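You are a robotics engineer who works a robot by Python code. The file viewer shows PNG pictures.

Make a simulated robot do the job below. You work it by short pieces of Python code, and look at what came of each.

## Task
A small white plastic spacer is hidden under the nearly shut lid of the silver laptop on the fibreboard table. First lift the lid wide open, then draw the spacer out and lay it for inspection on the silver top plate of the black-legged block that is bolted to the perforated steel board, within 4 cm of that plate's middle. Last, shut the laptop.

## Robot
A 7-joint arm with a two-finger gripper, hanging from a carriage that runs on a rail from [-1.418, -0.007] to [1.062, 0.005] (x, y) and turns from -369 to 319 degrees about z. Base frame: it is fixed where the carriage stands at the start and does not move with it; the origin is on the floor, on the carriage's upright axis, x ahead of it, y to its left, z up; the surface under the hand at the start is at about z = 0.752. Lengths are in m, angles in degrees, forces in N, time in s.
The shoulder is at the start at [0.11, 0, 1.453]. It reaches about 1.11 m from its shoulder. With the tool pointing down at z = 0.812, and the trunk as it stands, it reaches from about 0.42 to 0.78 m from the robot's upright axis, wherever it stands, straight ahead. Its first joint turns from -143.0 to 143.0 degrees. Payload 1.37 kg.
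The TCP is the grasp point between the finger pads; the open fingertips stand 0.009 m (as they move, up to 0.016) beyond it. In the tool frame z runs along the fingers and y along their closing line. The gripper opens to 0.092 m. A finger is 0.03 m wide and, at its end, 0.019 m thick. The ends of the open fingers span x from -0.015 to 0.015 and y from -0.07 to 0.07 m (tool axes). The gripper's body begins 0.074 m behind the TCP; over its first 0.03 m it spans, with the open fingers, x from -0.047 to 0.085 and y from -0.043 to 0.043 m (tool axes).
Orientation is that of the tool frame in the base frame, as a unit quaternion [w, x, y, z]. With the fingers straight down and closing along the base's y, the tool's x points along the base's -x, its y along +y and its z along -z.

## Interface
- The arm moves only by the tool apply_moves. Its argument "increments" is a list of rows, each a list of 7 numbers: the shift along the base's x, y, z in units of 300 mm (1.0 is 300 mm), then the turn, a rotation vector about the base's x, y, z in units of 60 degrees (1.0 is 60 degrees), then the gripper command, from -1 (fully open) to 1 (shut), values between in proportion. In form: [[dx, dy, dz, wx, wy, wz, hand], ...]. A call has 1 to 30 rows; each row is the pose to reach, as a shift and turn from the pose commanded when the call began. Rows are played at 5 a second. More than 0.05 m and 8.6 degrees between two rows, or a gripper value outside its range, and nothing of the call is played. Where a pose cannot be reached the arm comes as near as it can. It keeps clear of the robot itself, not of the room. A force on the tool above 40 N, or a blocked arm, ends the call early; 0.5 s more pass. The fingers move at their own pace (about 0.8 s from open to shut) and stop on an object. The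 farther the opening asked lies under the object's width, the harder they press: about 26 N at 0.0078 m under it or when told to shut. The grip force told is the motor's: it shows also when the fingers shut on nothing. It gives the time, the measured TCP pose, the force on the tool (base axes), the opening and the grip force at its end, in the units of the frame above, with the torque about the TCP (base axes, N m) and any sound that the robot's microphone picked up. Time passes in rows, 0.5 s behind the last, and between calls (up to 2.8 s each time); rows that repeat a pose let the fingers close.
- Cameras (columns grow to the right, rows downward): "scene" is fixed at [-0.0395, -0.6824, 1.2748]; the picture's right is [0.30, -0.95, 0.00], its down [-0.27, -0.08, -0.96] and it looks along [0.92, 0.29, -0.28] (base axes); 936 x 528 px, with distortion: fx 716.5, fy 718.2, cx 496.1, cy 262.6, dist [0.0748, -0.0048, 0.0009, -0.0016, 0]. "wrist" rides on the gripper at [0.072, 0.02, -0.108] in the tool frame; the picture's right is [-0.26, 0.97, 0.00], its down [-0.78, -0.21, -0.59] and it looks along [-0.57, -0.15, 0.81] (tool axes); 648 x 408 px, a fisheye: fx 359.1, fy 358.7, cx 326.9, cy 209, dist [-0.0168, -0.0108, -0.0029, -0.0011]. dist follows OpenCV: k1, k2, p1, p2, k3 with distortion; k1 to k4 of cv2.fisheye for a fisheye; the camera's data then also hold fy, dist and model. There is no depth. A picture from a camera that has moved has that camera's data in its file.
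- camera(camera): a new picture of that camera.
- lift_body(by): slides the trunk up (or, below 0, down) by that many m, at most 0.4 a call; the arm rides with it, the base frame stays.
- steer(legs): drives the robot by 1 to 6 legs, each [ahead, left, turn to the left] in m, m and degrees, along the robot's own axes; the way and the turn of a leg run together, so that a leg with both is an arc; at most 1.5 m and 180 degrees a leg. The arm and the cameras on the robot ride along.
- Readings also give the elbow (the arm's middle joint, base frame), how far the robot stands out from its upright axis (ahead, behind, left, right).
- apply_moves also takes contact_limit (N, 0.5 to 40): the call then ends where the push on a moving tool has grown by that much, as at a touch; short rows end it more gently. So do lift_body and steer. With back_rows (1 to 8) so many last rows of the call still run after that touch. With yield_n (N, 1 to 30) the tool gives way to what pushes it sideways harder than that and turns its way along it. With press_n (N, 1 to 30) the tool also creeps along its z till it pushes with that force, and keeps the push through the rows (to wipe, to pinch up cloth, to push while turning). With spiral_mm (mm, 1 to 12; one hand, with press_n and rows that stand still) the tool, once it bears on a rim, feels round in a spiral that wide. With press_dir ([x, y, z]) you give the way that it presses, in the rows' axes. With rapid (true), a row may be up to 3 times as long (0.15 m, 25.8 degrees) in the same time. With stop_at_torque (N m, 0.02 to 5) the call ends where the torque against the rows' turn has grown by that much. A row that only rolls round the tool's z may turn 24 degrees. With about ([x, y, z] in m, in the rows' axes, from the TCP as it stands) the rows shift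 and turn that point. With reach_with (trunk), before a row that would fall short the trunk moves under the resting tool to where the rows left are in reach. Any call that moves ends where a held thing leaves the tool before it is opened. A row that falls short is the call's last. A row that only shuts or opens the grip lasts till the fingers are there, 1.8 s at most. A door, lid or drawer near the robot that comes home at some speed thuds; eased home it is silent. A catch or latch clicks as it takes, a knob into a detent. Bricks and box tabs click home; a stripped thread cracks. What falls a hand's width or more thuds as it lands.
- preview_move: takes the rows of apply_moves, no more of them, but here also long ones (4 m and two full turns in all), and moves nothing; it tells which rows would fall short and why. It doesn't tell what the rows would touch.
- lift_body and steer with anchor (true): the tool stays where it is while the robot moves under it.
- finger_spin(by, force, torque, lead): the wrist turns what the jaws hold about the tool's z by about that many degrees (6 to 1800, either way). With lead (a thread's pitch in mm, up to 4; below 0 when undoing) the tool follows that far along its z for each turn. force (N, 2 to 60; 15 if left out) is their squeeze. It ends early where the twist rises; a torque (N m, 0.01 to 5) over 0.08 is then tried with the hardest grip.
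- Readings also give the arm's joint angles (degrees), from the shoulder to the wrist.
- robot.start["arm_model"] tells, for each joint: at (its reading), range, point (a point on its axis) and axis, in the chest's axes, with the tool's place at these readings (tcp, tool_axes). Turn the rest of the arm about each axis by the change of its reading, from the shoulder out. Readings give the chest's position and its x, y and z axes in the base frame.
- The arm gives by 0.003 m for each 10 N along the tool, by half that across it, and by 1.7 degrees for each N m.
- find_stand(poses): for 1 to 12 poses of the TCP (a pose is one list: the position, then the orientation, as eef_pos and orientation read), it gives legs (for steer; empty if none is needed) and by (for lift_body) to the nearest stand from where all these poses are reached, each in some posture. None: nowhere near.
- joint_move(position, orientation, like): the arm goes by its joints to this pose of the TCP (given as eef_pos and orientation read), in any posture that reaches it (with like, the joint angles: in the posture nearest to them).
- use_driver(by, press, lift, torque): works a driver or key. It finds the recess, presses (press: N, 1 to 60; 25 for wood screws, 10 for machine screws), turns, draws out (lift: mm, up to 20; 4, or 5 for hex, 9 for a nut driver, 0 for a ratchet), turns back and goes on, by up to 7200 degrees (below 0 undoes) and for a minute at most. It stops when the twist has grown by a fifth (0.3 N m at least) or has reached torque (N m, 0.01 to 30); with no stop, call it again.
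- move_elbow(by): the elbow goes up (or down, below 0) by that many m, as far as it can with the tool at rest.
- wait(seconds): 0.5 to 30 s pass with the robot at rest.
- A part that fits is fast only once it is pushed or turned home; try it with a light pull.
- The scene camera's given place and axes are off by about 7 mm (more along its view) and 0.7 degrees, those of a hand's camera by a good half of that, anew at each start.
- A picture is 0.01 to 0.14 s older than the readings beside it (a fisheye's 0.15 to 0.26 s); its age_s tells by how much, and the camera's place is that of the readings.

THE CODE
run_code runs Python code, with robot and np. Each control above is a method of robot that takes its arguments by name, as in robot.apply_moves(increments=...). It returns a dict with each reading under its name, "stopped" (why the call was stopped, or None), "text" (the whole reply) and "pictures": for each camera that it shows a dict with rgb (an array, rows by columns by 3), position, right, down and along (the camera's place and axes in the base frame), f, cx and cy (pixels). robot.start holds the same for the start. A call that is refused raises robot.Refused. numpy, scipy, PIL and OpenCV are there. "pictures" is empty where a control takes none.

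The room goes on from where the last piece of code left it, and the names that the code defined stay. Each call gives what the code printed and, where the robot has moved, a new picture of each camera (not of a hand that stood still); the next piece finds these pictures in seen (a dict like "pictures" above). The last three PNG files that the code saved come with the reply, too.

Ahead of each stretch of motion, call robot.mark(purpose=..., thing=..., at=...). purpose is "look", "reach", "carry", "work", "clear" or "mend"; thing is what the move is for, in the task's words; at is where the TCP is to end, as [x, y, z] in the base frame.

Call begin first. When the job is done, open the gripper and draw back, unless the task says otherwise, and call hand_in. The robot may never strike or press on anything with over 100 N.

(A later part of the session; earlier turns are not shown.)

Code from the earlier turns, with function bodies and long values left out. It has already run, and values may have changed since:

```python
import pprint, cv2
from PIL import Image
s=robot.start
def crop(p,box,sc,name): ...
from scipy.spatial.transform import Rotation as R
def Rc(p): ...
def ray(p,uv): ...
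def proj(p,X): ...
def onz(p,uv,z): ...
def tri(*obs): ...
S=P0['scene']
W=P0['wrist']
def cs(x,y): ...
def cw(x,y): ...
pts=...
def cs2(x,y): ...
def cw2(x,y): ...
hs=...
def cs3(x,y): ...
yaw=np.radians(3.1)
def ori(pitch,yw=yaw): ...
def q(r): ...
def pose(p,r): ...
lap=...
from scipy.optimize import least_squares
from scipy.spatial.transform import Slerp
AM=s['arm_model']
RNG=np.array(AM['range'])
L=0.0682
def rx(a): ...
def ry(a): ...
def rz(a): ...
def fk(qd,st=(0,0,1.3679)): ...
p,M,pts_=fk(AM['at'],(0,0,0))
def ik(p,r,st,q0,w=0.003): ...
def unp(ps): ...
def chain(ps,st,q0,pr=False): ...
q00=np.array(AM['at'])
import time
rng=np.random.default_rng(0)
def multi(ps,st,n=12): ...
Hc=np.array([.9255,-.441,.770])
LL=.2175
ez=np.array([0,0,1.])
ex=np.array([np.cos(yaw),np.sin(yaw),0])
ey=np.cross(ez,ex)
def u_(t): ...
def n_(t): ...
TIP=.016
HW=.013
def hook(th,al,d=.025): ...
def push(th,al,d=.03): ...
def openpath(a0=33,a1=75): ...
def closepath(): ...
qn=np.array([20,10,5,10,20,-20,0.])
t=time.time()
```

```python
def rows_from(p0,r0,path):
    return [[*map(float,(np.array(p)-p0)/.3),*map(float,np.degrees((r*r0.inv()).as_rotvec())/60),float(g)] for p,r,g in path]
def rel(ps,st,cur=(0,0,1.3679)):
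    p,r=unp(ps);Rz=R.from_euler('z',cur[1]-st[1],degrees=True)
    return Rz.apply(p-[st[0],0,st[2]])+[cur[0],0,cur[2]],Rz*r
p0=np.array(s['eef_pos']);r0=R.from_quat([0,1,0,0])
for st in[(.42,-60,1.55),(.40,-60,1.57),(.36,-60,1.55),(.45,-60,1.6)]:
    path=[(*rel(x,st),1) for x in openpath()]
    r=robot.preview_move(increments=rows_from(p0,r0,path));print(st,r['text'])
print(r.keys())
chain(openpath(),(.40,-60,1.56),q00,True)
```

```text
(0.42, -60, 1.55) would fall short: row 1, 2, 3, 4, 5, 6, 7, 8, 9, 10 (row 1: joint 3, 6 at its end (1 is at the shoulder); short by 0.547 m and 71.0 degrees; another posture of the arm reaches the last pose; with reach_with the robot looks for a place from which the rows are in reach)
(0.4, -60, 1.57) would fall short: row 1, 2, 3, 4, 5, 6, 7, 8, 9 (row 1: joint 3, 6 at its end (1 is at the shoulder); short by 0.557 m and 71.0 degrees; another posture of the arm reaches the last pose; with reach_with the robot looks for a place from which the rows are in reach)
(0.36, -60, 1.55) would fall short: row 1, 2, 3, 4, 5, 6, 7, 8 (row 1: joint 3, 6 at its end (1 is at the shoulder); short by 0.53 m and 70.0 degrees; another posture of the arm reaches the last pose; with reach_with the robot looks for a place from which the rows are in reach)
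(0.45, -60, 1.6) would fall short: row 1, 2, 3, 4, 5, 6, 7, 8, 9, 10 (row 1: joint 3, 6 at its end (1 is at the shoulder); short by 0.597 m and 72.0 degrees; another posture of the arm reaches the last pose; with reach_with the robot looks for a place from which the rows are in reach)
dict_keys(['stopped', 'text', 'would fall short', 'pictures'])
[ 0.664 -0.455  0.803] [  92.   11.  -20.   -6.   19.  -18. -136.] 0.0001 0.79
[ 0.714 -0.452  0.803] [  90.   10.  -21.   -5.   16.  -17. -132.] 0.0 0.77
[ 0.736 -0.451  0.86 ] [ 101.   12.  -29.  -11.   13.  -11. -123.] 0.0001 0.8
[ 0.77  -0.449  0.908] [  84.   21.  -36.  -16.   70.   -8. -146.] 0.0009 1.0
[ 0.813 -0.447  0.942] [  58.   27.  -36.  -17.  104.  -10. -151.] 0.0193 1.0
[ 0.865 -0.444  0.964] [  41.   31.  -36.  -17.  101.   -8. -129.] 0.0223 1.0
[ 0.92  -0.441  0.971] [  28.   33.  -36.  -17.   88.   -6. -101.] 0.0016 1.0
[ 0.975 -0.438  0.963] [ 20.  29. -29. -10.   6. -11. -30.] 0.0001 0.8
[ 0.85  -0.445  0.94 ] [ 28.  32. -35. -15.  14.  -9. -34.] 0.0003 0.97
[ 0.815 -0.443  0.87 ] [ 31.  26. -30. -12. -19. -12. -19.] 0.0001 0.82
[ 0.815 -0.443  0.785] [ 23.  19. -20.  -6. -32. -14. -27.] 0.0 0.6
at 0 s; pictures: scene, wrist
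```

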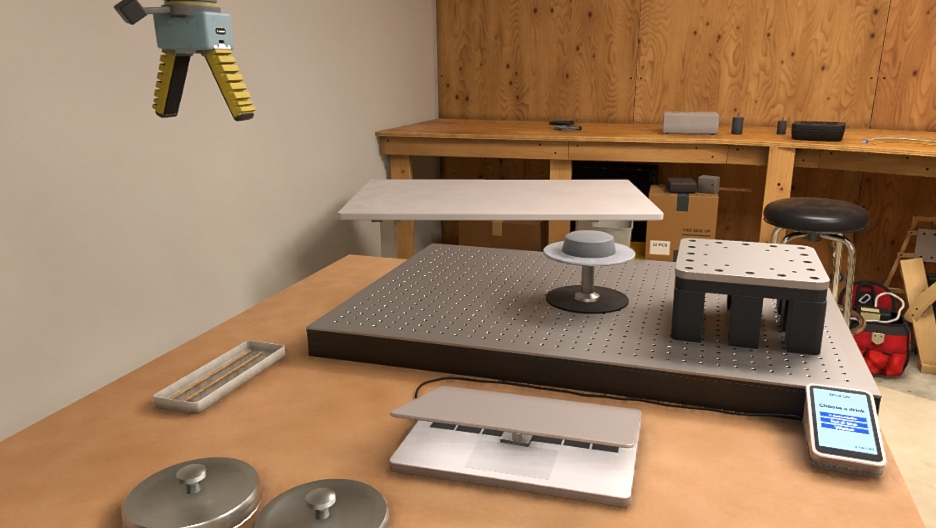

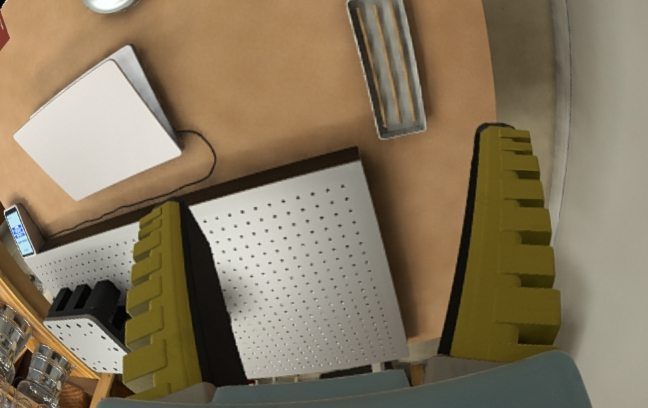

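```python
def dense(ps,dp=.02,da=4):
    out=[ps[0]]
    for a,b in zip(ps[:-1],ps[1:]):
        pa,ra=unp(a);pb,rb=unp(b);n=int(np.ceil(max(np.linalg.norm(pb-pa)/dp,np.degrees((rb*ra.inv()).magnitude())/da,1)))
        sl=Slerp([0,1],R.concatenate([ra,rb]))
        out+=[pose(pa+(pb-pa)*t,sl(t)) for t in np.arange(1,n+1)/n]
    return out
def dik(ps,st,q0,wt=np.ones(7),pr=0):
    x=np.array(q0,float);em=0;mm=0
    for i,P in enumerate(ps):
        p,r=unp(P);Mr=r.as_matrix()
        def f(x):
            pp,M,_=fk(x,st);return np.r_[p-pp,.3*R.from_matrix(Mr@M.T).as_rotvec()]
        for it in range(8):
            e=f(x)
            if np.linalg.norm(e)<1e-4:break
            J=np.stack([(e-f(x+np.eye(7)[k]*.01))/np.radians(.01) for k in range(7)],1)/wt
            dx=J.T@np.linalg.solve(J@J.T+1e-4*np.eye(6),e)/wt
            x=np.clip(x+np.degrees(dx),RNG[:,0],RNG[:,1])
        e=np.linalg.norm(f(x));em=max(em,e);mm=max(mm,np.max(np.abs((x-RNG.mean(1))/((RNG[:,1]-RNG[:,0])/2))))
        if pr and (i%pr==0 or i==len(ps)-1):print(np.round(p,3),np.round(x),round(e,4))
    return round(float(mm),2),round(float(em),4),x
for st in[(.40,-60,1.57),(.38,-50,1.58),(.36,-40,1.55),(.42,-60,1.6)]:
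  for a1 in(60,75):
    ps=[pose([.63,-.457,.90],ori(42))]+openpath(33,a1)
    x,e=ik(*unp(ps[0]),st,qn)
    print(st,a1,np.round(x),e)
    print(dik(dense(ps),st,x,pr=5 if a1==60 else 0)[:2],dik(dense(ps),st,x,wt=np.array([1,3,2,4,1,3,1.]))[:2])
```

```text
(0.4, -60, 1.57) 60 [ 15.   0.  16.  21.  79. -27. -88.] 1.4825654446559136e-05
[ 0.63  -0.457  0.9  ] [ 15.   0.  16.  21.  79. -27. -88.] 0.0
[ 0.659 -0.455  0.819] [  14.    3.   10.   13.   80.  -25. -113.] 0.0
[ 0.72  -0.452  0.817] [  10.    4.    7.   12.   78.  -23. -111.] 0.0
[ 0.758 -0.45   0.891] [  5.   1.   9.  19.  72. -24. -85.] 0.0
[ 0.83  -0.446  0.947] [ -5.   2.  10.  23.  58. -24. -60.] 0.0
[ 0.918 -0.441  0.967] [-18.   5.   9.  22.  43. -26. -45.] 0.0
[ 0.937 -0.44   0.953] [-27.   8.  10.  20.  33. -29. -38.] 0.0
[ 0.85  -0.445  0.94 ] [-30.   7.  13.  21.  29. -35. -35.] 0.0
[ 0.815 -0.443  0.853] [-35.   7.  14.  17.  25. -30. -39.] 0.0
[ 0.815 -0.443  0.785] [-38.  10.  12.  10.  22. -24. -45.] 0.0
(0.89, 0.0) (0.88, 0.0001)
(0.4, -60, 1.57) 75 [ 15.   0.  16.  21.  79. -27. -88.] 1.4825654446559136e-05
(0.88, 0.0) (0.87, 0.0001)
(0.38, -50, 1.58) 60 [ 24.   1.  15.  20.  78. -27. -90.] 1.480913521189202e-05
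[ 0.63  -0.457  0.9  ] [ 24.   1.  15.  20.  78. -27. -90.] 0.0
[ 0.659 -0.455  0.819] [  24.    5.    9.   11.   79.  -25. -117.] 0.0
[ 0.72  -0.452  0.817] [  21.    5.    7.   10.   78.  -23. -116.] 0.0
[ 0.758 -0.45   0.891] [ 14.   2.   9.  18.  72. -23. -88.] 0.0
[ 0.83  -0.446  0.947] [  4.   3.   9.  22.  59. -24. -63.] 0.0
[ 0.918 -0.441  0.967] [ -9.   6.   9.  21.  43. -25. -47.] 0.0
[ 0.937 -0.44   0.953] [-18.   9.  10.  18.  33. -28. -40.] 0.0
[ 0.85  -0.445  0.94 ] [-21.   8.  14.  20.  29. -33. -37.] 0.0
[ 0.815 -0.443  0.853] [-26.   8.  14.  15.  25. -29. -41.] 0.0
[ 0.815 -0.443  0.785] [-28.  12.  12.   6.  21. -21. -49.] 0.0
(0.86, 0.0001) (0.85, 0.0001)
(0.38, -50, 1.58) 75 [ 24.   1.  15.  20.  78. -27. -90.] 1.480913521189202e-05
(0.86, 0.0001) (0.85, 0.0001)
(0.36, -40, 1.55) 60 [ 34.   1.  16.  21.  80. -27. -85.] 1.5556873037881024e-05
[ 0.63  -0.457  0.9  ] [ 34.   1.  16.  21.  80. -27. -85.] 0.0
[ 0.659 -0.455  0.819] [  32.    4.   11.   13.   80.  -26. -110.] 0.0
[ 0.72  -0.452  0.817] [  29.    5.    8.   12.   78.  -24. -108.] 0.0
[ 0.758 -0.45   0.891] [ 23.   3.  10.  19.  73. -24. -83.] 0.0
[ 0.83  -0.446  0.947] [ 13.   3.  11.  22.  61. -25. -59.] 0.0
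[ 0.918 -0.441  0.967] [  0.   7.  11.  21.  47. -26. -44.] 0.0
[ 0.937 -0.44   0.953] [-10.  10.  12.  19.  37. -29. -39.] 0.0
[ 0.85  -0.445  0.94 ] [-12.   9.  16.  20.  33. -34. -36.] 0.0
[ 0.815 -0.443  0.853] [-18.   9.  16.  15.  28. -30. -40.] 0.0
[ 0.815 -0.443  0.785] [-20.  12.  14.   8.  24. -24. -48.] 0.0
(0.88, 0.0) (0.88, 0.0001)
(0.36, -40, 1.55) 75 [ 34.   1.  16.  21.  80. -27. -85.] 1.5556873037881024e-05
(0.88, 0.0) (0.87, 0.0001)
(0.42, -60, 1.6) 60 [ 17.   1.  15.  19.  78. -27. -95.] 1.5855116837957464e-05
[ 0.63  -0.457  0.9  ] [ 17.   1.  15.  19.  78. -27. -95.] 0.0
[ 0.659 -0.455  0.819] [  17.    5.    9.    9.   79.  -25. -124.] 0.0001
[ 0.72  -0.452  0.817] [  14.    6.    6.    9.   78.  -24. -123.] 0.0
[ 0.758 -0.45   0.891] [  7.   2.   8.  17.  72. -24. -93.] 0.0
[ 0.83  -0.446  0.947] [ -3.   2.   9.  22.  59. -24. -67.] 0.0
[ 0.918 -0.441  0.967] [-16.   5.   8.  21.  42. -25. -49.] 0.0
[ 0.937 -0.44   0.953] [-25.   7.   9.  19.  32. -28. -41.] 0.0
[ 0.85  -0.445  0.94 ] [-28.   7.  12.  21.  27. -33. -37.] 0.0
[ 0.815 -0.443  0.853] [-33.   7.  12.  16.  23. -28. -41.] 0.0
[ 0.815 -0.443  0.785] [-36.  10.  11.   7.  21. -21. -48.] 0.0001
(0.85, 0.0001) (0.84, 0.0001)
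(0.42, -60, 1.6) 75 [ 17.   1.  15.  19.  78. -27. -95.] 1.5855116837957464e-05
(0.85, 0.0001) (0.84, 0.0)
at 0 s; pictures: none, as the robot has not moved
```

```python
robot.mark(purpose='reach',thing='laptop lid',at=[.715,-.452,.805])
th=np.radians(60);k=(th/2)/np.sin(th/2)*.42
r=robot.steer(legs=[[float(k*np.cos(th/2)),float(k*np.sin(th/2)),-60]]);print(r['text'])
if not r['stopped']:
    r=robot.lift_body(by=.2,anchor=True);print(r['text'])
```

```text
time_s: 3.0
eef_pos: [0.839, -0.678, 1.1932]
orientation: [0.0, 0.491, 0.871, 0.001]
wrist_force: [0.6, -1.1, -0.3]
ft_torque: [-0.01, -0.01, 0.06]
grip_width: 0.0915
gripper_force: 0.0
joint angles: [27.1, 35.2, -17.8, 3.9, 10.3, -39.3, 12.2]
elbow: [0.6878, -0.5126, 1.4141]
trunk travel left (down, up): [-0.285, 0.296]
robot x, y, heading: [0.4204, 0.0019, -59.0]
stands out: [0.86, 0.14, 0.104, 0.155]
chest position: [0.419, 0.0019, 1.3699]
chest axes: [[0.5176, -0.8556, -0.0001], [0.8556, 0.5176, 0.0], [0.0, -0.0001, 1.0]]
time_s: 6.5
eef_pos: [0.839, -0.6781, 1.1931]
orientation: [0.0, 0.491, 0.871, 0.001]
wrist_force: [1.0, 0.4, 0.5]
ft_torque: [0.01, 0.03, 0.0]
grip_width: 0.0915
gripper_force: 0.0
joint angles: [33.2, 30.5, -22.9, 0.6, 1.0, -31.2, 12.6]
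elbow: [0.6843, -0.5139, 1.4909]
trunk travel left (down, up): [-0.485, 0.096]
robot x, y, heading: [0.4207, 0.0019, -59.0]
stands out: [0.86, 0.14, 0.107, 0.166]
chest position: [0.4206, 0.0014, 1.5669]
chest axes: [[0.5174, -0.8558, 0.0001], [0.8558, 0.5174, 0.0], [0.0, 0.0001, 1.0]]
at 7 s; pictures: scene, wrist
```

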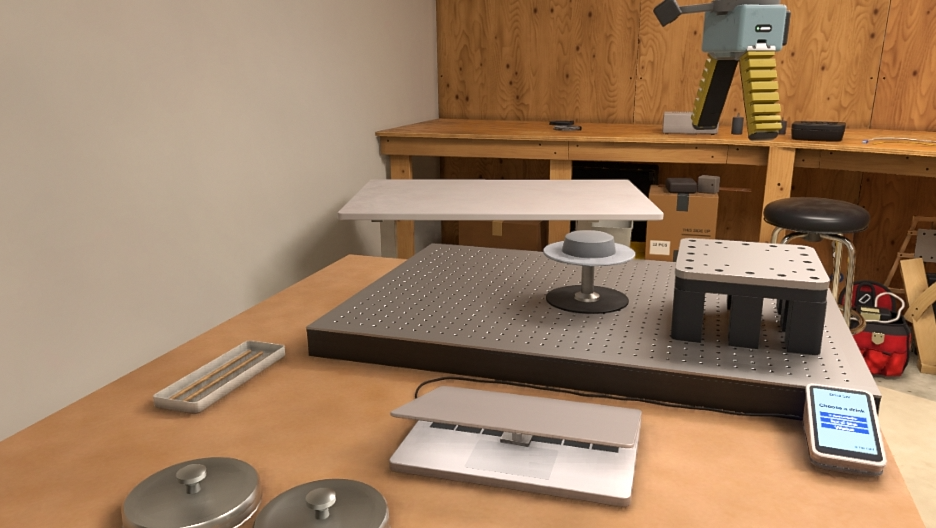

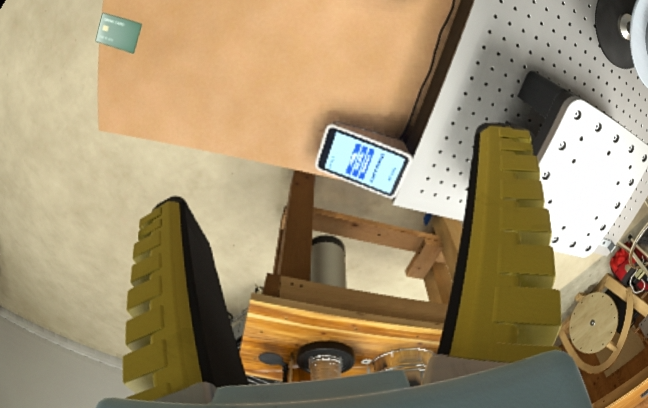

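```python
P1=dict(seen);cur=r
st=(.4206,-58.85,1.567)
tgt=pose([.65,-.456,.90],ori(42))
x,e=ik(*unp(tgt),st,qn);print(x,e)
qa=np.array(r['joint angles']);print(fk(qa,st)[0])
for t in np.linspace(0,1,11):
    p,M,pp=fk(qa+(x-qa)*t,st);print(round(t,1),p,M[:,2])
crop(P1['wrist'],(520,80,648,270),6,'a.png')
crop(P1['scene'],(640,0,820,150),6,'b.png')
```

```text
[ 16.9315   0.1484  15.7868  21.151   79.7729 -27.0214 -87.5373] 1.5057727220195251e-05
[ 0.8393 -0.6789  1.1924]
0.0 [ 0.8393 -0.6789  1.1924] [-0.0028  0.001  -1.    ]
0.1 [ 0.8631 -0.673   1.159 ] [ 0.2096  0.1115 -0.9714]
0.2 [ 0.8718 -0.6723  1.1256] [ 0.3923  0.1693 -0.9041]
0.3 [ 0.8649 -0.6731  1.0894] [ 0.5365  0.177  -0.8251]
0.4 [ 0.8437 -0.6705  1.0502] [ 0.6398  0.147  -0.7544]
0.5 [ 0.8116 -0.6605  1.0103] [ 0.705   0.0964 -0.7026]
0.6 [ 0.7729 -0.6406  0.9732] [ 0.7392  0.0427 -0.6721]
0.7 [ 0.733  -0.61    0.9424] [ 0.7517  0.0007 -0.6595]
0.8 [ 0.6969 -0.5688  0.9198] [ 0.7519 -0.0186 -0.659 ]
0.9 [ 0.6686 -0.5175  0.906 ] [ 0.7475 -0.0072 -0.6642]
1.0 [ 0.65  -0.456  0.9  ] [ 0.7421  0.0401 -0.6691]
at 7 s; pictures: a.png, b.png
```

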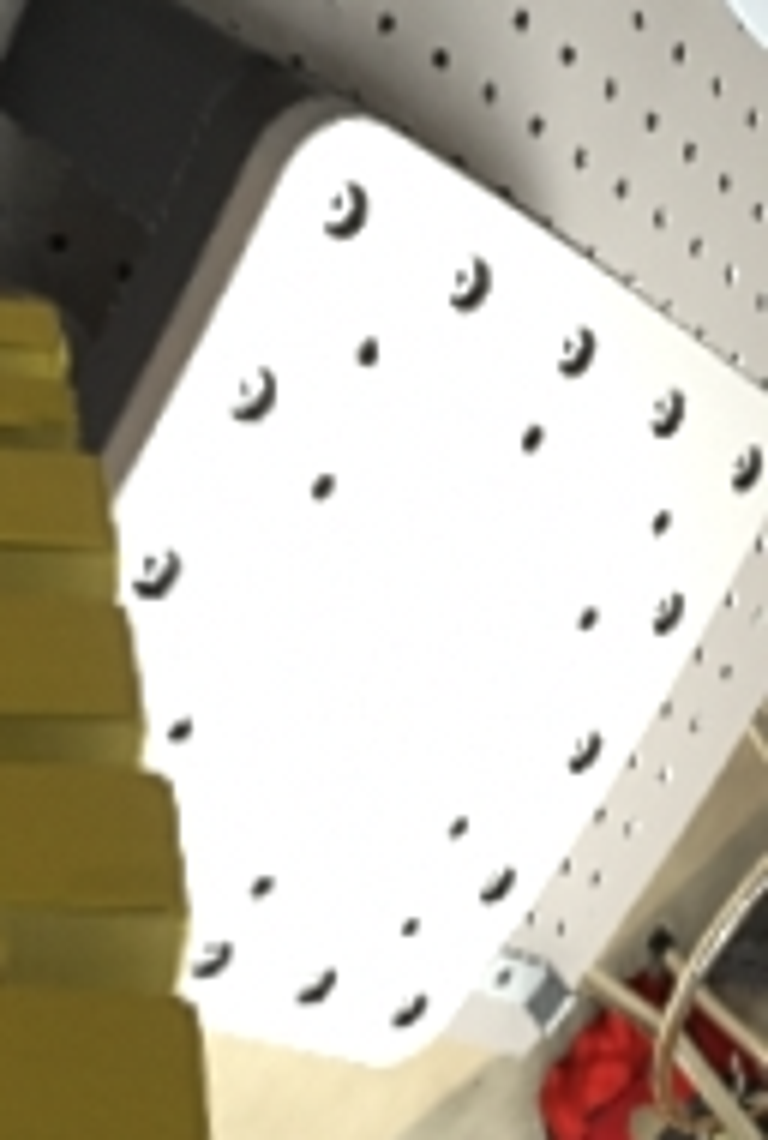

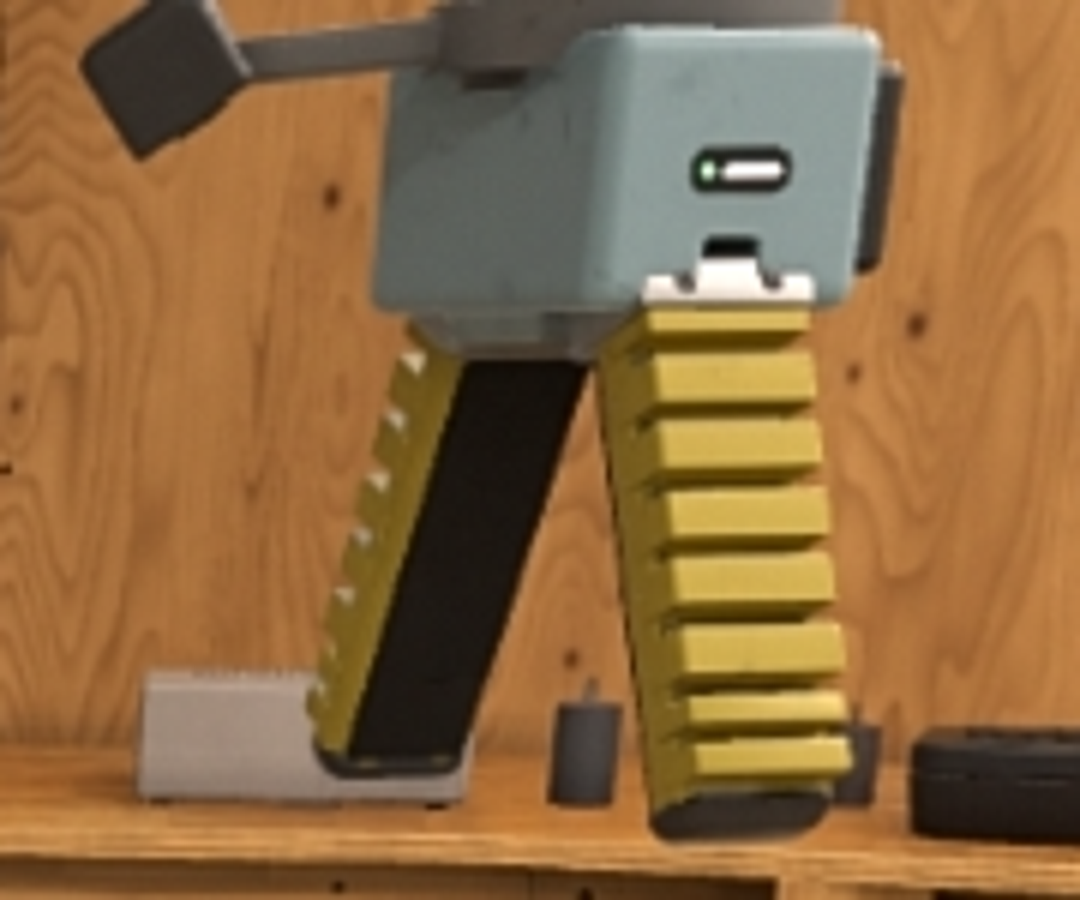

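```python
HW=.015
robot.mark(purpose='reach',thing='laptop lid',at=[.715,-.452,.805])
r=robot.joint_move(position=tgt[:3],orientation=tgt[3:],like=[float(v) for v in x]);print(r['text']);cur=r
```

```text
time_s: 12.4
eef_pos: [0.6493, -0.4559, 0.9001]
orientation: [0.406, -0.025, 0.913, 0.011]
wrist_force: [0.2, 0.2, 0.0]
ft_torque: [0.01, 0.01, -0.04]
grip_width: 0.0915
gripper_force: 0.1
joint angles: [18.5, 0.4, 14.6, 21.2, 77.3, -27.5, -88.0]
elbow: [0.3886, -0.2571, 1.1152]
trunk travel left (down, up): [-0.485, 0.096]
robot x, y, heading: [0.4207, 0.0019, -59.0]
stands out: [0.579, 0.14, 0.1, 0.278]
chest position: [0.4193, 0.0011, 1.5688]
chest axes: [[0.5174, -0.8557, 0.0], [0.8557, 0.5174, 0.0], [0.0, 0.0, 1.0]]
at 12 s; pictures: scene, wrist
```

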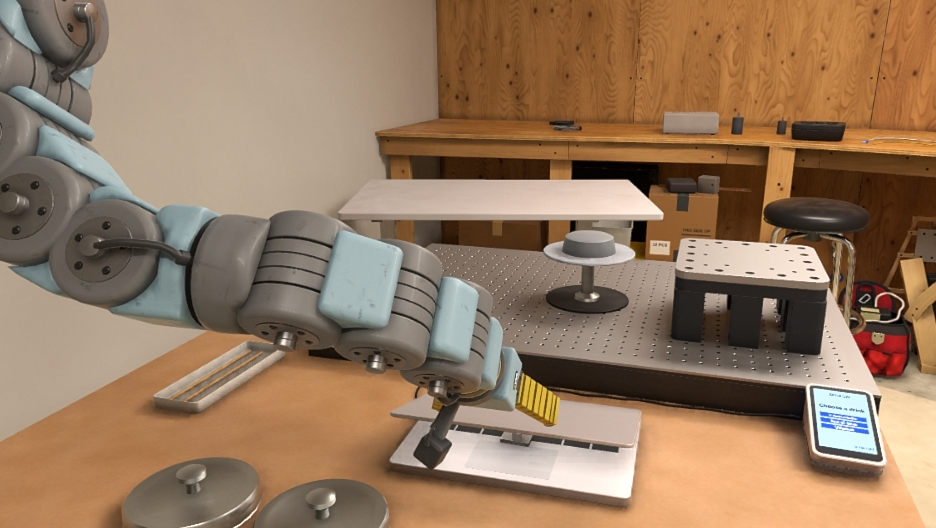

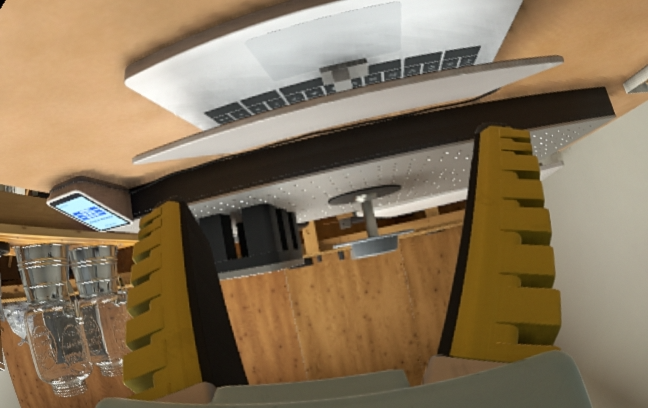

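```python
P2=dict(seen)
def overlay(p,lines,box,sc,name):
    im=np.array(Image.fromarray(p['rgb']).crop(box).resize(((box[2]-box[0])*sc,(box[3]-box[1])*sc),Image.BICUBIC))
    for ln,col in lines:
        ln=np.array(ln);d=np.concatenate([np.linspace(a,b,20) for a,b in zip(ln[:-1],ln[1:])])
        uv=(proj(p,d)-box[:2]+.5)*sc-.5
        cv2.polylines(im,[np.round(uv).astype(np.int32)],False,col,1,cv2.LINE_AA)
    Image.fromarray(im).save(name)
WID=.311
def lidrect(th,o=.0045):
    a=Hc+o*n_(th);b=a+LL*u_(th);w=ey*WID/2;return [a+w,b+w,b-w,a-w,a+w]
lines=[(lidrect(15.8),(255,0,0)),(lidrect(0,-.002),(0,255,0))]
overlay(P2['wrist'],lines,(100,0,600,200),3,'a.png')
crop(P2['wrist'],(110,50,190,180),8,'b.png')
crop(P2['wrist'],(300,30,580,110),6,'c.png')
```

```text
at 12 s; pictures: a.png, b.png, c.png
```

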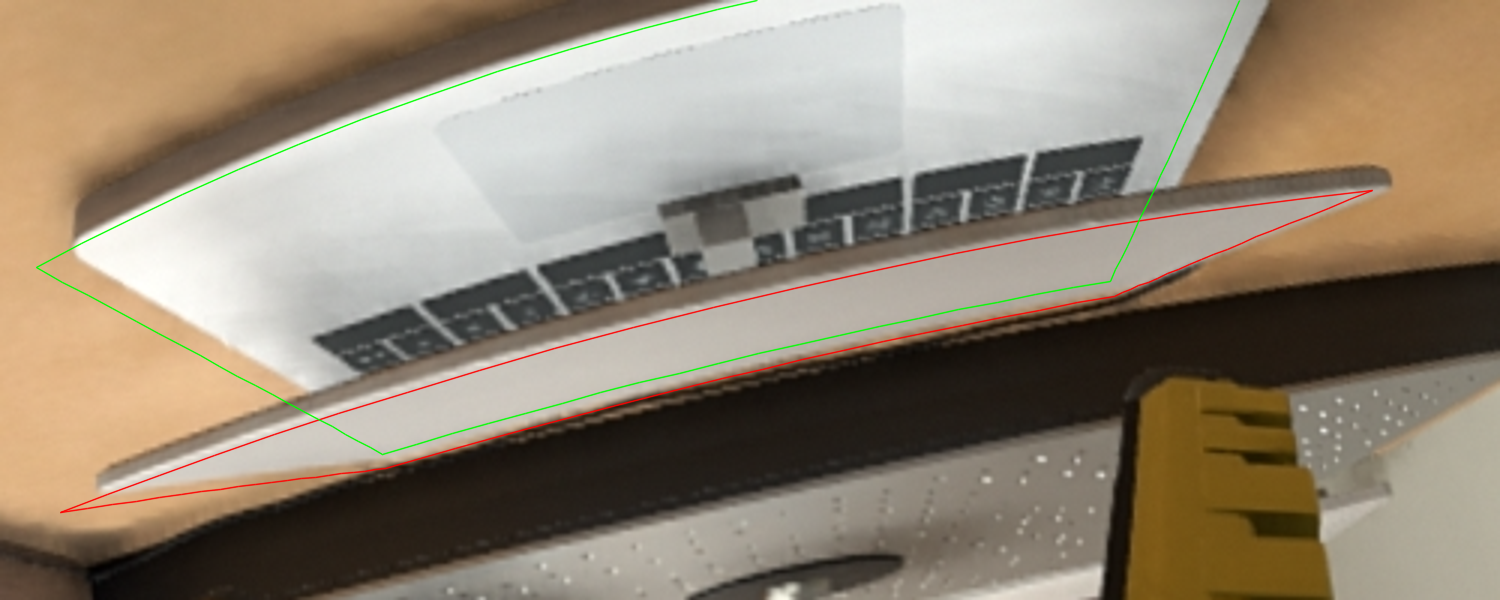

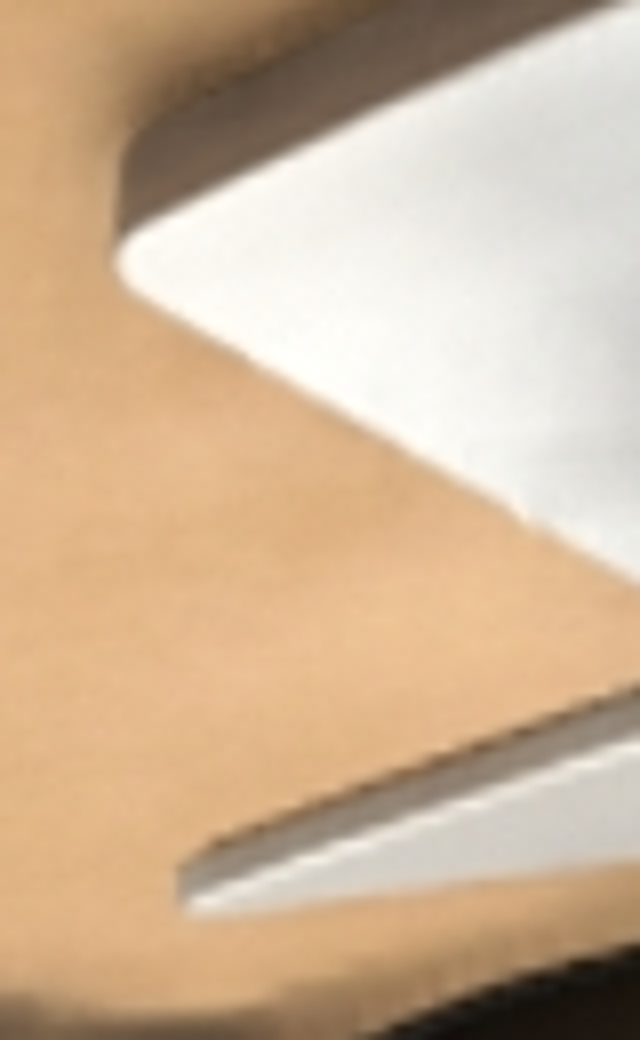

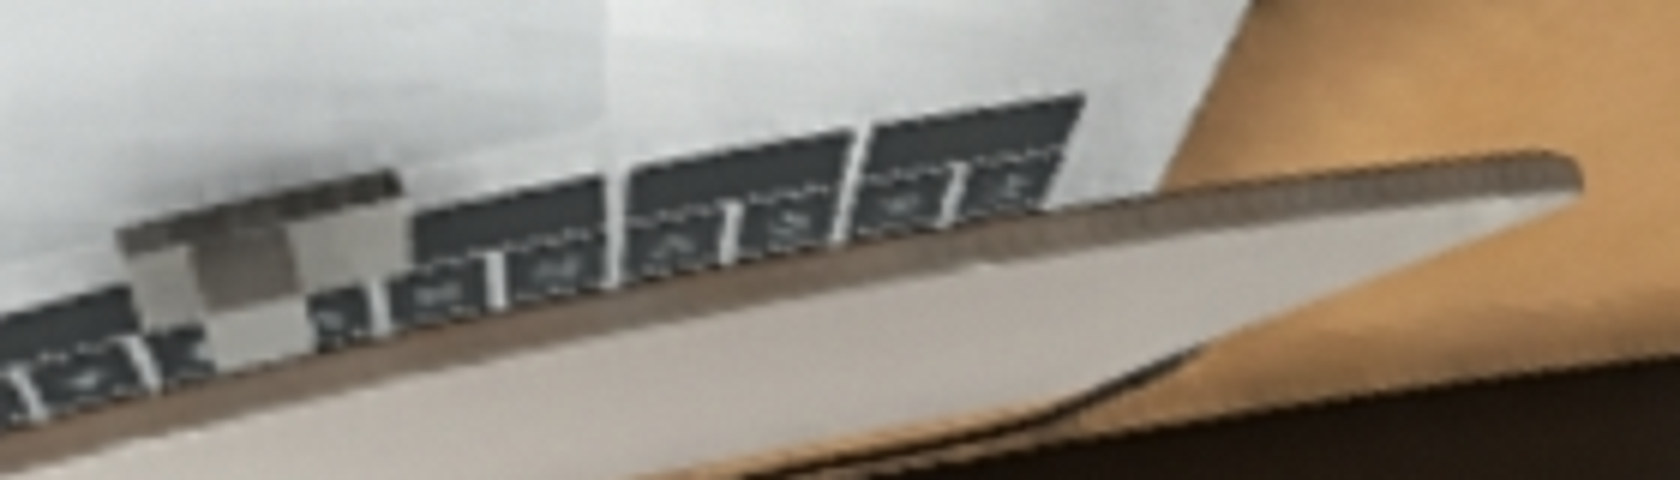

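```python
def C(x0,y0,sc): return lambda x,y:(x0+(x+.5)/sc-.5,y0+(y+.5)/sc-.5)
W1=P1['wrist'];W2=P2['wrist']
OBS={}
def ob(k,p,uv,sg=1.): OBS.setdefault(k,[]).append((p,np.array(uv,float),sg))
for k,(a,b) in pts.items(): ob(k,S,cs(*a));ob(k,W,cw(*b))
for k,(a,b) in hs.items(): ob('h'+k,S,cs2(*a),.4);ob('h'+k,W,cw2(*b),.4)
c=C(520,80,6)
for k,uv in dict(FL=(343,209),FM=(155,574),ML=(574,351),BM=(583,752),BR=(408,1009),MR=(210,959)).items(): ob('h'+k,W1,c(*uv),.4)
c=C(110,50,8);ob('baseFR',W2,c(95,268));ob('lidFR',W2,c(160,920),1.5)
c=C(300,30,6);ob('lidFL',W2,c(1605,185),1.5)
ob('spL',W2,c(392,170),.6);ob('spL',S,cs3(322,435),.6);ob('spR',W2,c(115,231),.6);ob('spR',S,cs3(778,510),.6)
ob('keyL',W2,c(1086,93),.6);ob('keyL',S,cs(298,334),.6)
c=C(100,0,3);ob('keyR',W2,c(313,338),.6);ob('keyR',S,cs(1243,463),.6)
ob('padFL',W2,c(902,3));ob('padFL',S,cs(475,536));ob('padFR',W2,c(432,124));ob('padFR',S,cs(895,599))
ob('brdT',S,(307,327));ob('brdT',W,(360,161));ob('brdT',W2,(615,114));ob('brdB',S,(308,356));ob('brdB',W,(358,147));ob('brdB',W2,(605,87))
def corr(p,x):
    x=x[:6] if p['model']=='radial' else x[6:12]
    M=Rc(p);o=dict(p);o['position']=np.array(p['position'])+M@x[:3];M=M@R.from_rotvec(x[3:6]).as_matrix()
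    o['right'],o['down'],o['along']=M.T;return o
EXTRA=[]
def ba():
    ks=list(OBS);X0=np.concatenate([tri(*[(p,uv) for p,uv,_ in OBS[k]])[0] for k in ks])
    sg=np.r_[.004,.004,.007,[np.radians(.45)]*3,[.0025]*3,[np.radians(.27)]*3]
    def f(x):
        res=[x[:12]/sg];X=dict(zip(ks,x[12:].reshape(-1,3)))
        for k in ks:
            for p,uv,s_ in OBS[k]: res.append((proj(corr(p,x),X[k])[0]-uv)/s_)
        for e in EXTRA: res.append(np.atleast_1d(e(X,x)))
        return np.concatenate(res)
    o=least_squares(f,np.r_[np.zeros(12),X0],loss='soft_l1',x_scale=.001)
    return o.x[:12],dict(zip(ks,o.x[12:].reshape(-1,3))),o.fun
EXTRA.append(lambda X,x:(X['brdB'][2]-.752)/.002)
CX,PT,res=ba();print(CX,np.degrees(CX[3:6]),np.degrees(CX[9:]));print(np.round(res,1))
for k,v in PT.items():print(k,v)
```

```text
[-0.0053 -0.0005  0.0032 -0.0009 -0.0005 -0.0015 -0.0029 -0.0005  0.0091  0.0014  0.0032 -0.0009] [-0.0522 -0.0282 -0.0882] [ 0.08    0.1846 -0.0514]
[-1.3 -0.1  0.5 -0.1 -0.1 -0.2 -1.2 -0.2  3.6  0.3  0.7 -0.2  0.7 -0.2  0.2 -0.2  0.3 -0.1 -0.6 -0.2  1.1  0.7 -1.1  0.   0.3 -0.2  0.2 -0.3  0.2
 -0.3  0.3 -0.5  0.  -0.   0.  -0.  -0.4 -0.7  1.2  0.7 -0.8 -0.3 -0.  -0.1  0.  -0.3  0.1  0.1  0.3 -0.2  0.1  0.1 -0.  -0.3 -0.   0.1 -0.1  0.1
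 -0.1 -0.1  0.2  0.2 -0.4  0.  -0.1  0.2 -0.1  0.1  0.   0.1 -0.1  0.1 -0.1 -0.   0.1  0.1  0.3  0.  -0.3 -0.   0.3 -0.3  0.   0.1  0.   0.2  0.
  0.  -0.   0.  -0.2  0.3 -0.4  0.3  0.   0.1 -0.   0.1 -0.1  0.3 -0.4  0.3 -0.  -0.   0.  -0.  -0.2  0.9  0.2 -0.3 -0.5  1.8  0.4 -0.6  0.5 -1.1
 -0.8 -0.4  0.5]
lidFL [ 0.713  -0.293   0.8315]
lidFR [ 0.7339 -0.601   0.8297]
lidBL [ 0.9172 -0.2812  0.7746]
lidBR [ 0.9385 -0.5903  0.7719]
baseFL [ 0.705  -0.2935  0.7674]
baseFR [ 0.725  -0.601   0.7648]
hFL [ 1.1549 -0.6328  0.9312]
hFM [ 1.1579 -0.7284  0.9308]
hFR [ 1.16   -0.8233  0.9309]
hBR [ 1.3493 -0.8186  0.931 ]
hBM [ 1.3475 -0.7237  0.9311]
hML [ 1.2502 -0.6307  0.9308]
hMR [ 1.2551 -0.8211  0.9308]
spL [ 0.7927 -0.4171  0.768 ]
spR [ 0.7961 -0.4562  0.7662]
keyL [ 0.808  -0.3069  0.7642]
keyR [ 0.8226 -0.5731  0.7643]
padFL [ 0.7321 -0.3881  0.7603]
padFR [ 0.7321 -0.5     0.7646]
brdT [0.9975 0.005  0.806 ]
brdB [0.998  0.0064 0.7531]
at 12 s; pictures: none, as the robot has not moved
```

```python
yaw=np.radians(3.7);ex=np.array([np.cos(yaw),np.sin(yaw),0]);ey=np.cross(ez,ex)
Hc=np.array([.927,-.435,.768]);LL=.2135;WID=.309
def O(pitch): return ori(pitch,yaw)
CMD=list(unp(tgt))
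def show(r):
    for k in('stopped','time_s','eef_pos','orientation','wrist_force','ft_torque','grip_width','gripper_force','joint angles'): print(k,r[k])
def go(path,prev=True,**kw):
    global cur,CMD
    rows=rows_from(CMD[0],CMD[1],path)
    if prev:
        pv=robot.preview_move(increments=rows);print('preview:',pv['text'])
        if 'row ' in str(pv.get('would fall short')): return None
    cur=robot.apply_moves(increments=rows,**kw);print(cur['text'])
    if cur['stopped']: CMD=list(unp(list(cur['eef_pos'])+list(cur['orientation'])))
    else: CMD=[np.array(path[-1][0]),path[-1][1]]
    return cur
def bez(P,t):
    P=[np.array(p,float) for p in P]
    while len(P)>1:P=[a+(b-a)*t for a,b in zip(P[:-1],P[1:])]
    return P[0]
def ease(n): t=np.arange(1,n+1)/n; return .5-.5*np.cos(np.pi*t)
pe=hook(13.2,33);print(pe)
ctrl=[CMD[0],pe-.062*ex+.012*ez,pe-.045*ex+.008*ez,pe]
n=12
path=[(bez(ctrl,t),O(42-9*min(1,t*1.4)),min(1,-1+2*(i+1)/5)) for i,t in enumerate(ease(n))]
for p_,_,g in path:print(p_,g)
robot.mark(purpose='reach',thing='laptop lid',at=[float(v) for v in pe])
go(path);
```

```text
[ 0.719  -0.4485  0.7993]
[ 0.6504 -0.4558  0.8955] -0.6
[ 0.6516 -0.4553  0.8833] -0.19999999999999996
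[ 0.6538 -0.4546  0.8662] 0.19999999999999996
[ 0.6574 -0.4537  0.848 ] 0.6000000000000001
[ 0.6629 -0.4529  0.8317] 1
[ 0.6703 -0.452   0.8194] 1
[ 0.6796 -0.4512  0.811 ] 1
[ 0.6902 -0.4504  0.8059] 1
[ 0.701  -0.4496  0.8028] 1
[ 0.7103 -0.449   0.8009] 1
[ 0.7167 -0.4486  0.7997] 1
[ 0.719  -0.4485  0.7993] 1
preview: every row is in reach
time_s: 15.2
eef_pos: [0.7192, -0.4496, 0.8013]
orientation: [0.475, -0.029, 0.879, 0.015]
wrist_force: [-0.5, -0.6, 0.3]
ft_torque: [0.02, -0.01, 0.05]
grip_width: 0.0003
gripper_force: 16.1
joint angles: [16.4, 4.8, 6.4, 10.4, 75.9, -24.3, -118.4]
elbow: [0.4597, -0.2866, 1.0772]
joints allow a turn about the tool's z of: [290.0, -50.0]
trunk travel left (down, up): [-0.485, 0.096]
robot x, y, heading: [0.4207, 0.0019, -59.0]
stands out: [0.564, 0.14, 0.1, 0.229]
chest position: [0.4193, 0.001, 1.5688]
chest axes: [[0.5174, -0.8558, 0.0001], [0.8558, 0.5174, 0.0], [-0.0001, 0.0001, 1.0]]
at 15 s; pictures: scene, wrist
```

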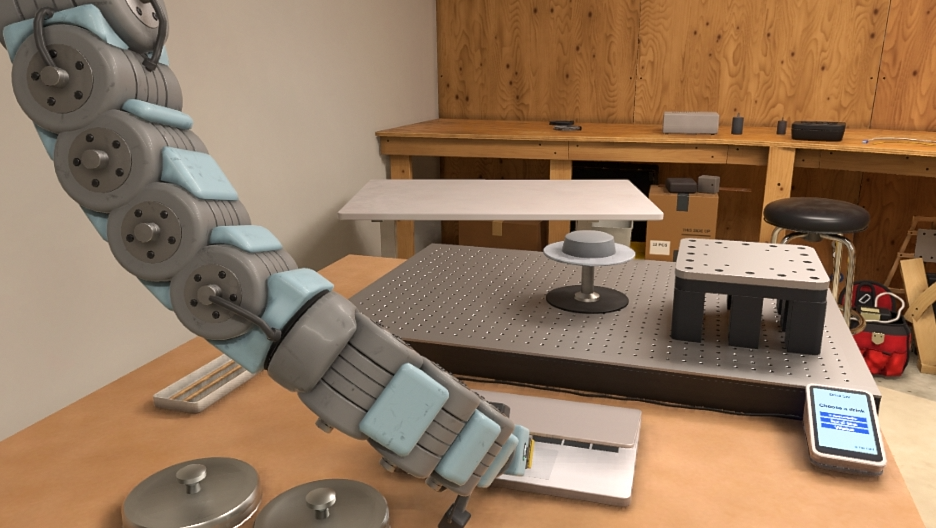

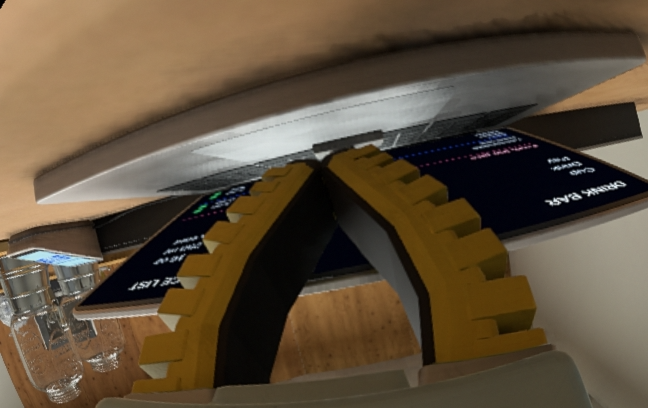

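```python
P3=dict(seen);R3=cur
def tcp(r): return unp(list(r['eef_pos'])+list(r['orientation']))
def ontool(p,r,uv,xt=.015):
    o,d=ray(p,uv);pp,rr=tcp(r);o=rr.inv().apply(o-pp);d=rr.inv().apply(d);return o+d*(xt-o[0])/d[0]
W3=P3['wrist']
for w in(W3,corr(W3,CX)):
    print([ontool(w,cur,uv) for uv in[(322,160),(322,167),(430,290),(437,362),(220,320),(215,385)]])
for w in(W,corr(W,CX)):
    print([ontool(w,s,uv) for uv in[(178,198),(479,126)]])
lines=[(lidrect(15.6,-.001),(255,0,0)),(lidrect(0,-.002),(0,255,0))]
overlay(corr(W3,CX),lines,(0,0,648,408),2,'a.png')
crop(W3,(250,100,430,220),7,'b.png')
```

```text
[array([0.015 , 0.0053, 0.0044]), array([ 0.015 ,  0.0054, -0.0006]), array([ 0.015 ,  0.0285, -0.0606]), array([ 0.015 ,  0.0267, -0.0771]), array([ 0.015 , -0.0184, -0.0594]), array([ 0.015 , -0.0161, -0.0765])]
[array([0.015 , 0.0028, 0.0045]), array([ 0.015 ,  0.0028, -0.0002]), array([ 0.015 ,  0.0242, -0.0561]), array([ 0.015 ,  0.0225, -0.0715]), array([ 0.015 , -0.0193, -0.0549]), array([ 0.015 , -0.0172, -0.0709])]
[array([ 0.015 , -0.0584,  0.0008]), array([0.015 , 0.0579, 0.0016])]
[array([ 0.015 , -0.0566,  0.0007]), array([0.015 , 0.0514, 0.0018])]
at 15 s; pictures: a.png, b.png
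```

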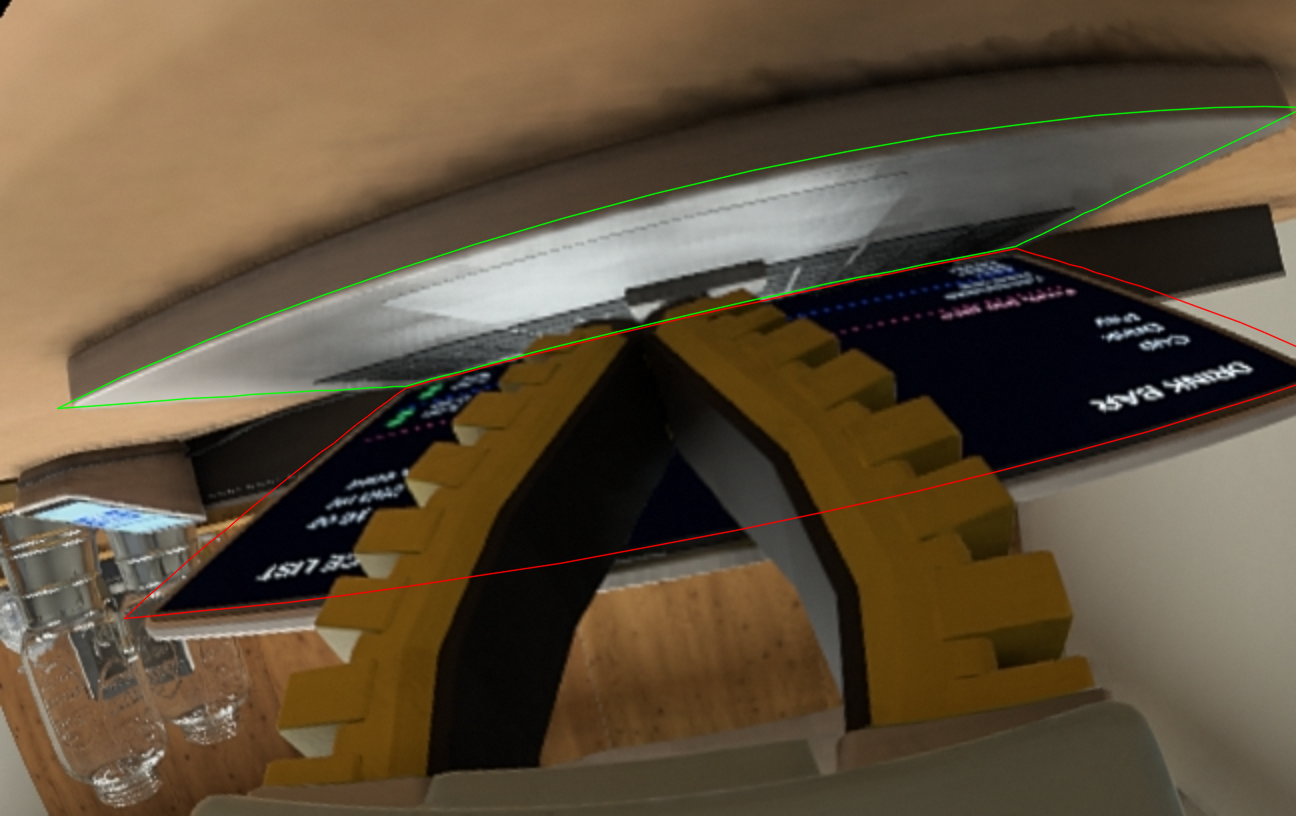

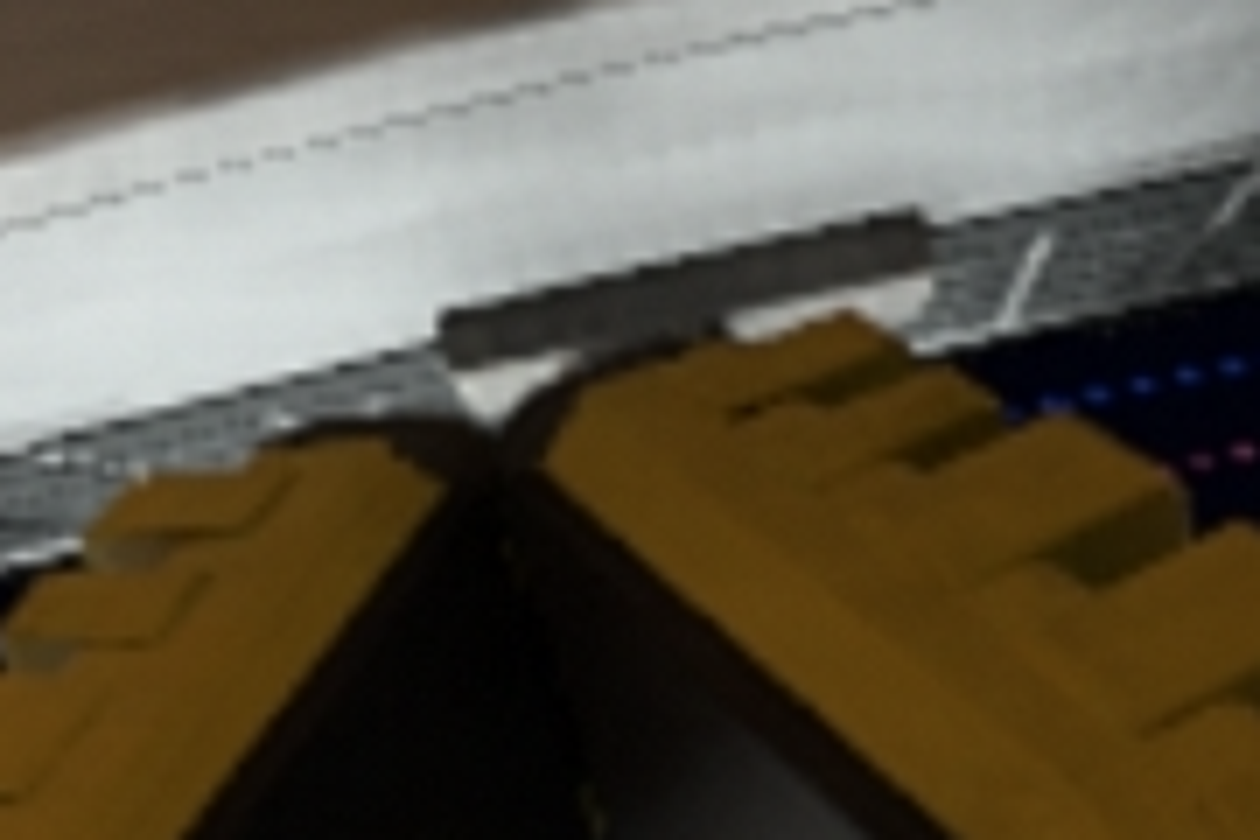

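```python
TIP=.005
def alf(th): return float(np.interp(th,[13.2,20,55,85,110],[33,35,64,86,88]))
full=[pose(hook(th,alf(th)),O(alf(th))) for th in np.linspace(16,110,20)]+[pose([.90,-.44,.95],O(90)),pose([.81,-.44,.86],O(90)),pose([.81,-.44,.78],O(90))]
st=(.4193,-58.85,1.5688)
print(dik(dense(full),st,cur['joint angles'],pr=4))
ths=13.2+(55-13.2)*ease(14)
path=[(hook(th,alf(th),float(np.interp(th,[13.2,15.5],[.014,.025]))),O(alf(th)),1) for th in ths]
robot.mark(purpose='work',thing='laptop lid',at=[float(v) for v in hook(110,88,.02)])
go(path);
```

```text
[ 0.73  -0.448  0.803] [  15.    4.    6.   11.   75.  -24. -115.] 0.0
[ 0.745 -0.447  0.845] [  8.   2.   9.  18.  67. -24. -91.] 0.0
[ 0.761 -0.446  0.875] [  2.   1.  10.  22.  58. -25. -72.] 0.0
[ 0.783 -0.444  0.902] [ -3.   1.  11.  24.  48. -27. -57.] 0.0
[ 0.816 -0.442  0.93 ] [-10.   3.  11.  25.  38. -31. -45.] 0.0
[ 0.879 -0.438  0.957] [-25.   7.  11.  23.  26. -36. -36.] 0.0
[ 0.945 -0.434  0.958] [-34.  11.  11.  18.  20. -34. -35.] 0.0
[ 0.938 -0.436  0.95 ] [-35.  11.  11.  17.  19. -34. -35.] 0.0
[ 0.874 -0.44   0.924] [-31.   8.  12.  20.  22. -35. -36.] 0.0
[ 0.823 -0.44   0.873] [-29.   6.  12.  19.  24. -32. -39.] 0.0
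[ 0.81 -0.44  0.8 ] [-32.   7.  12.  14.  22. -27. -43.] 0.0
[ 0.81 -0.44  0.78] [-33.   8.  11.  12.  21. -25. -45.] 0.0
(0.93, 0.0, array([-33.1106,   8.0321,  11.3761,  11.928 ,  21.4731, -24.8895, -45.0932]))
preview: every row is in reach
time_s: 18.1
eef_pos: [0.7985, -0.4448, 0.9191]
orientation: [0.228, -0.032, 0.973, 0.008]
wrist_force: [-3.5, 1.3, -0.7]
ft_torque: [0.02, -0.1, -0.08]
grip_width: 0.0003
gripper_force: 15.8
joint angles: [-7.8, 2.1, 12.1, 24.7, 45.0, -29.0, -49.1]
elbow: [0.5193, -0.295, 1.1391]
joints allow a turn about the tool's z of: [270.0, -130.0]
trunk travel left (down, up): [-0.485, 0.096]
robot x, y, heading: [0.4207, 0.0019, -59.0]
stands out: [0.61, 0.14, 0.117, 0.141]
chest position: [0.4189, 0.0012, 1.5685]
chest axes: [[0.5173, -0.8558, -0.0004], [0.8558, 0.5173, -0.0004], [0.0005, -0.0001, 1.0]]
at 18 s; pictures: scene, wrist
```

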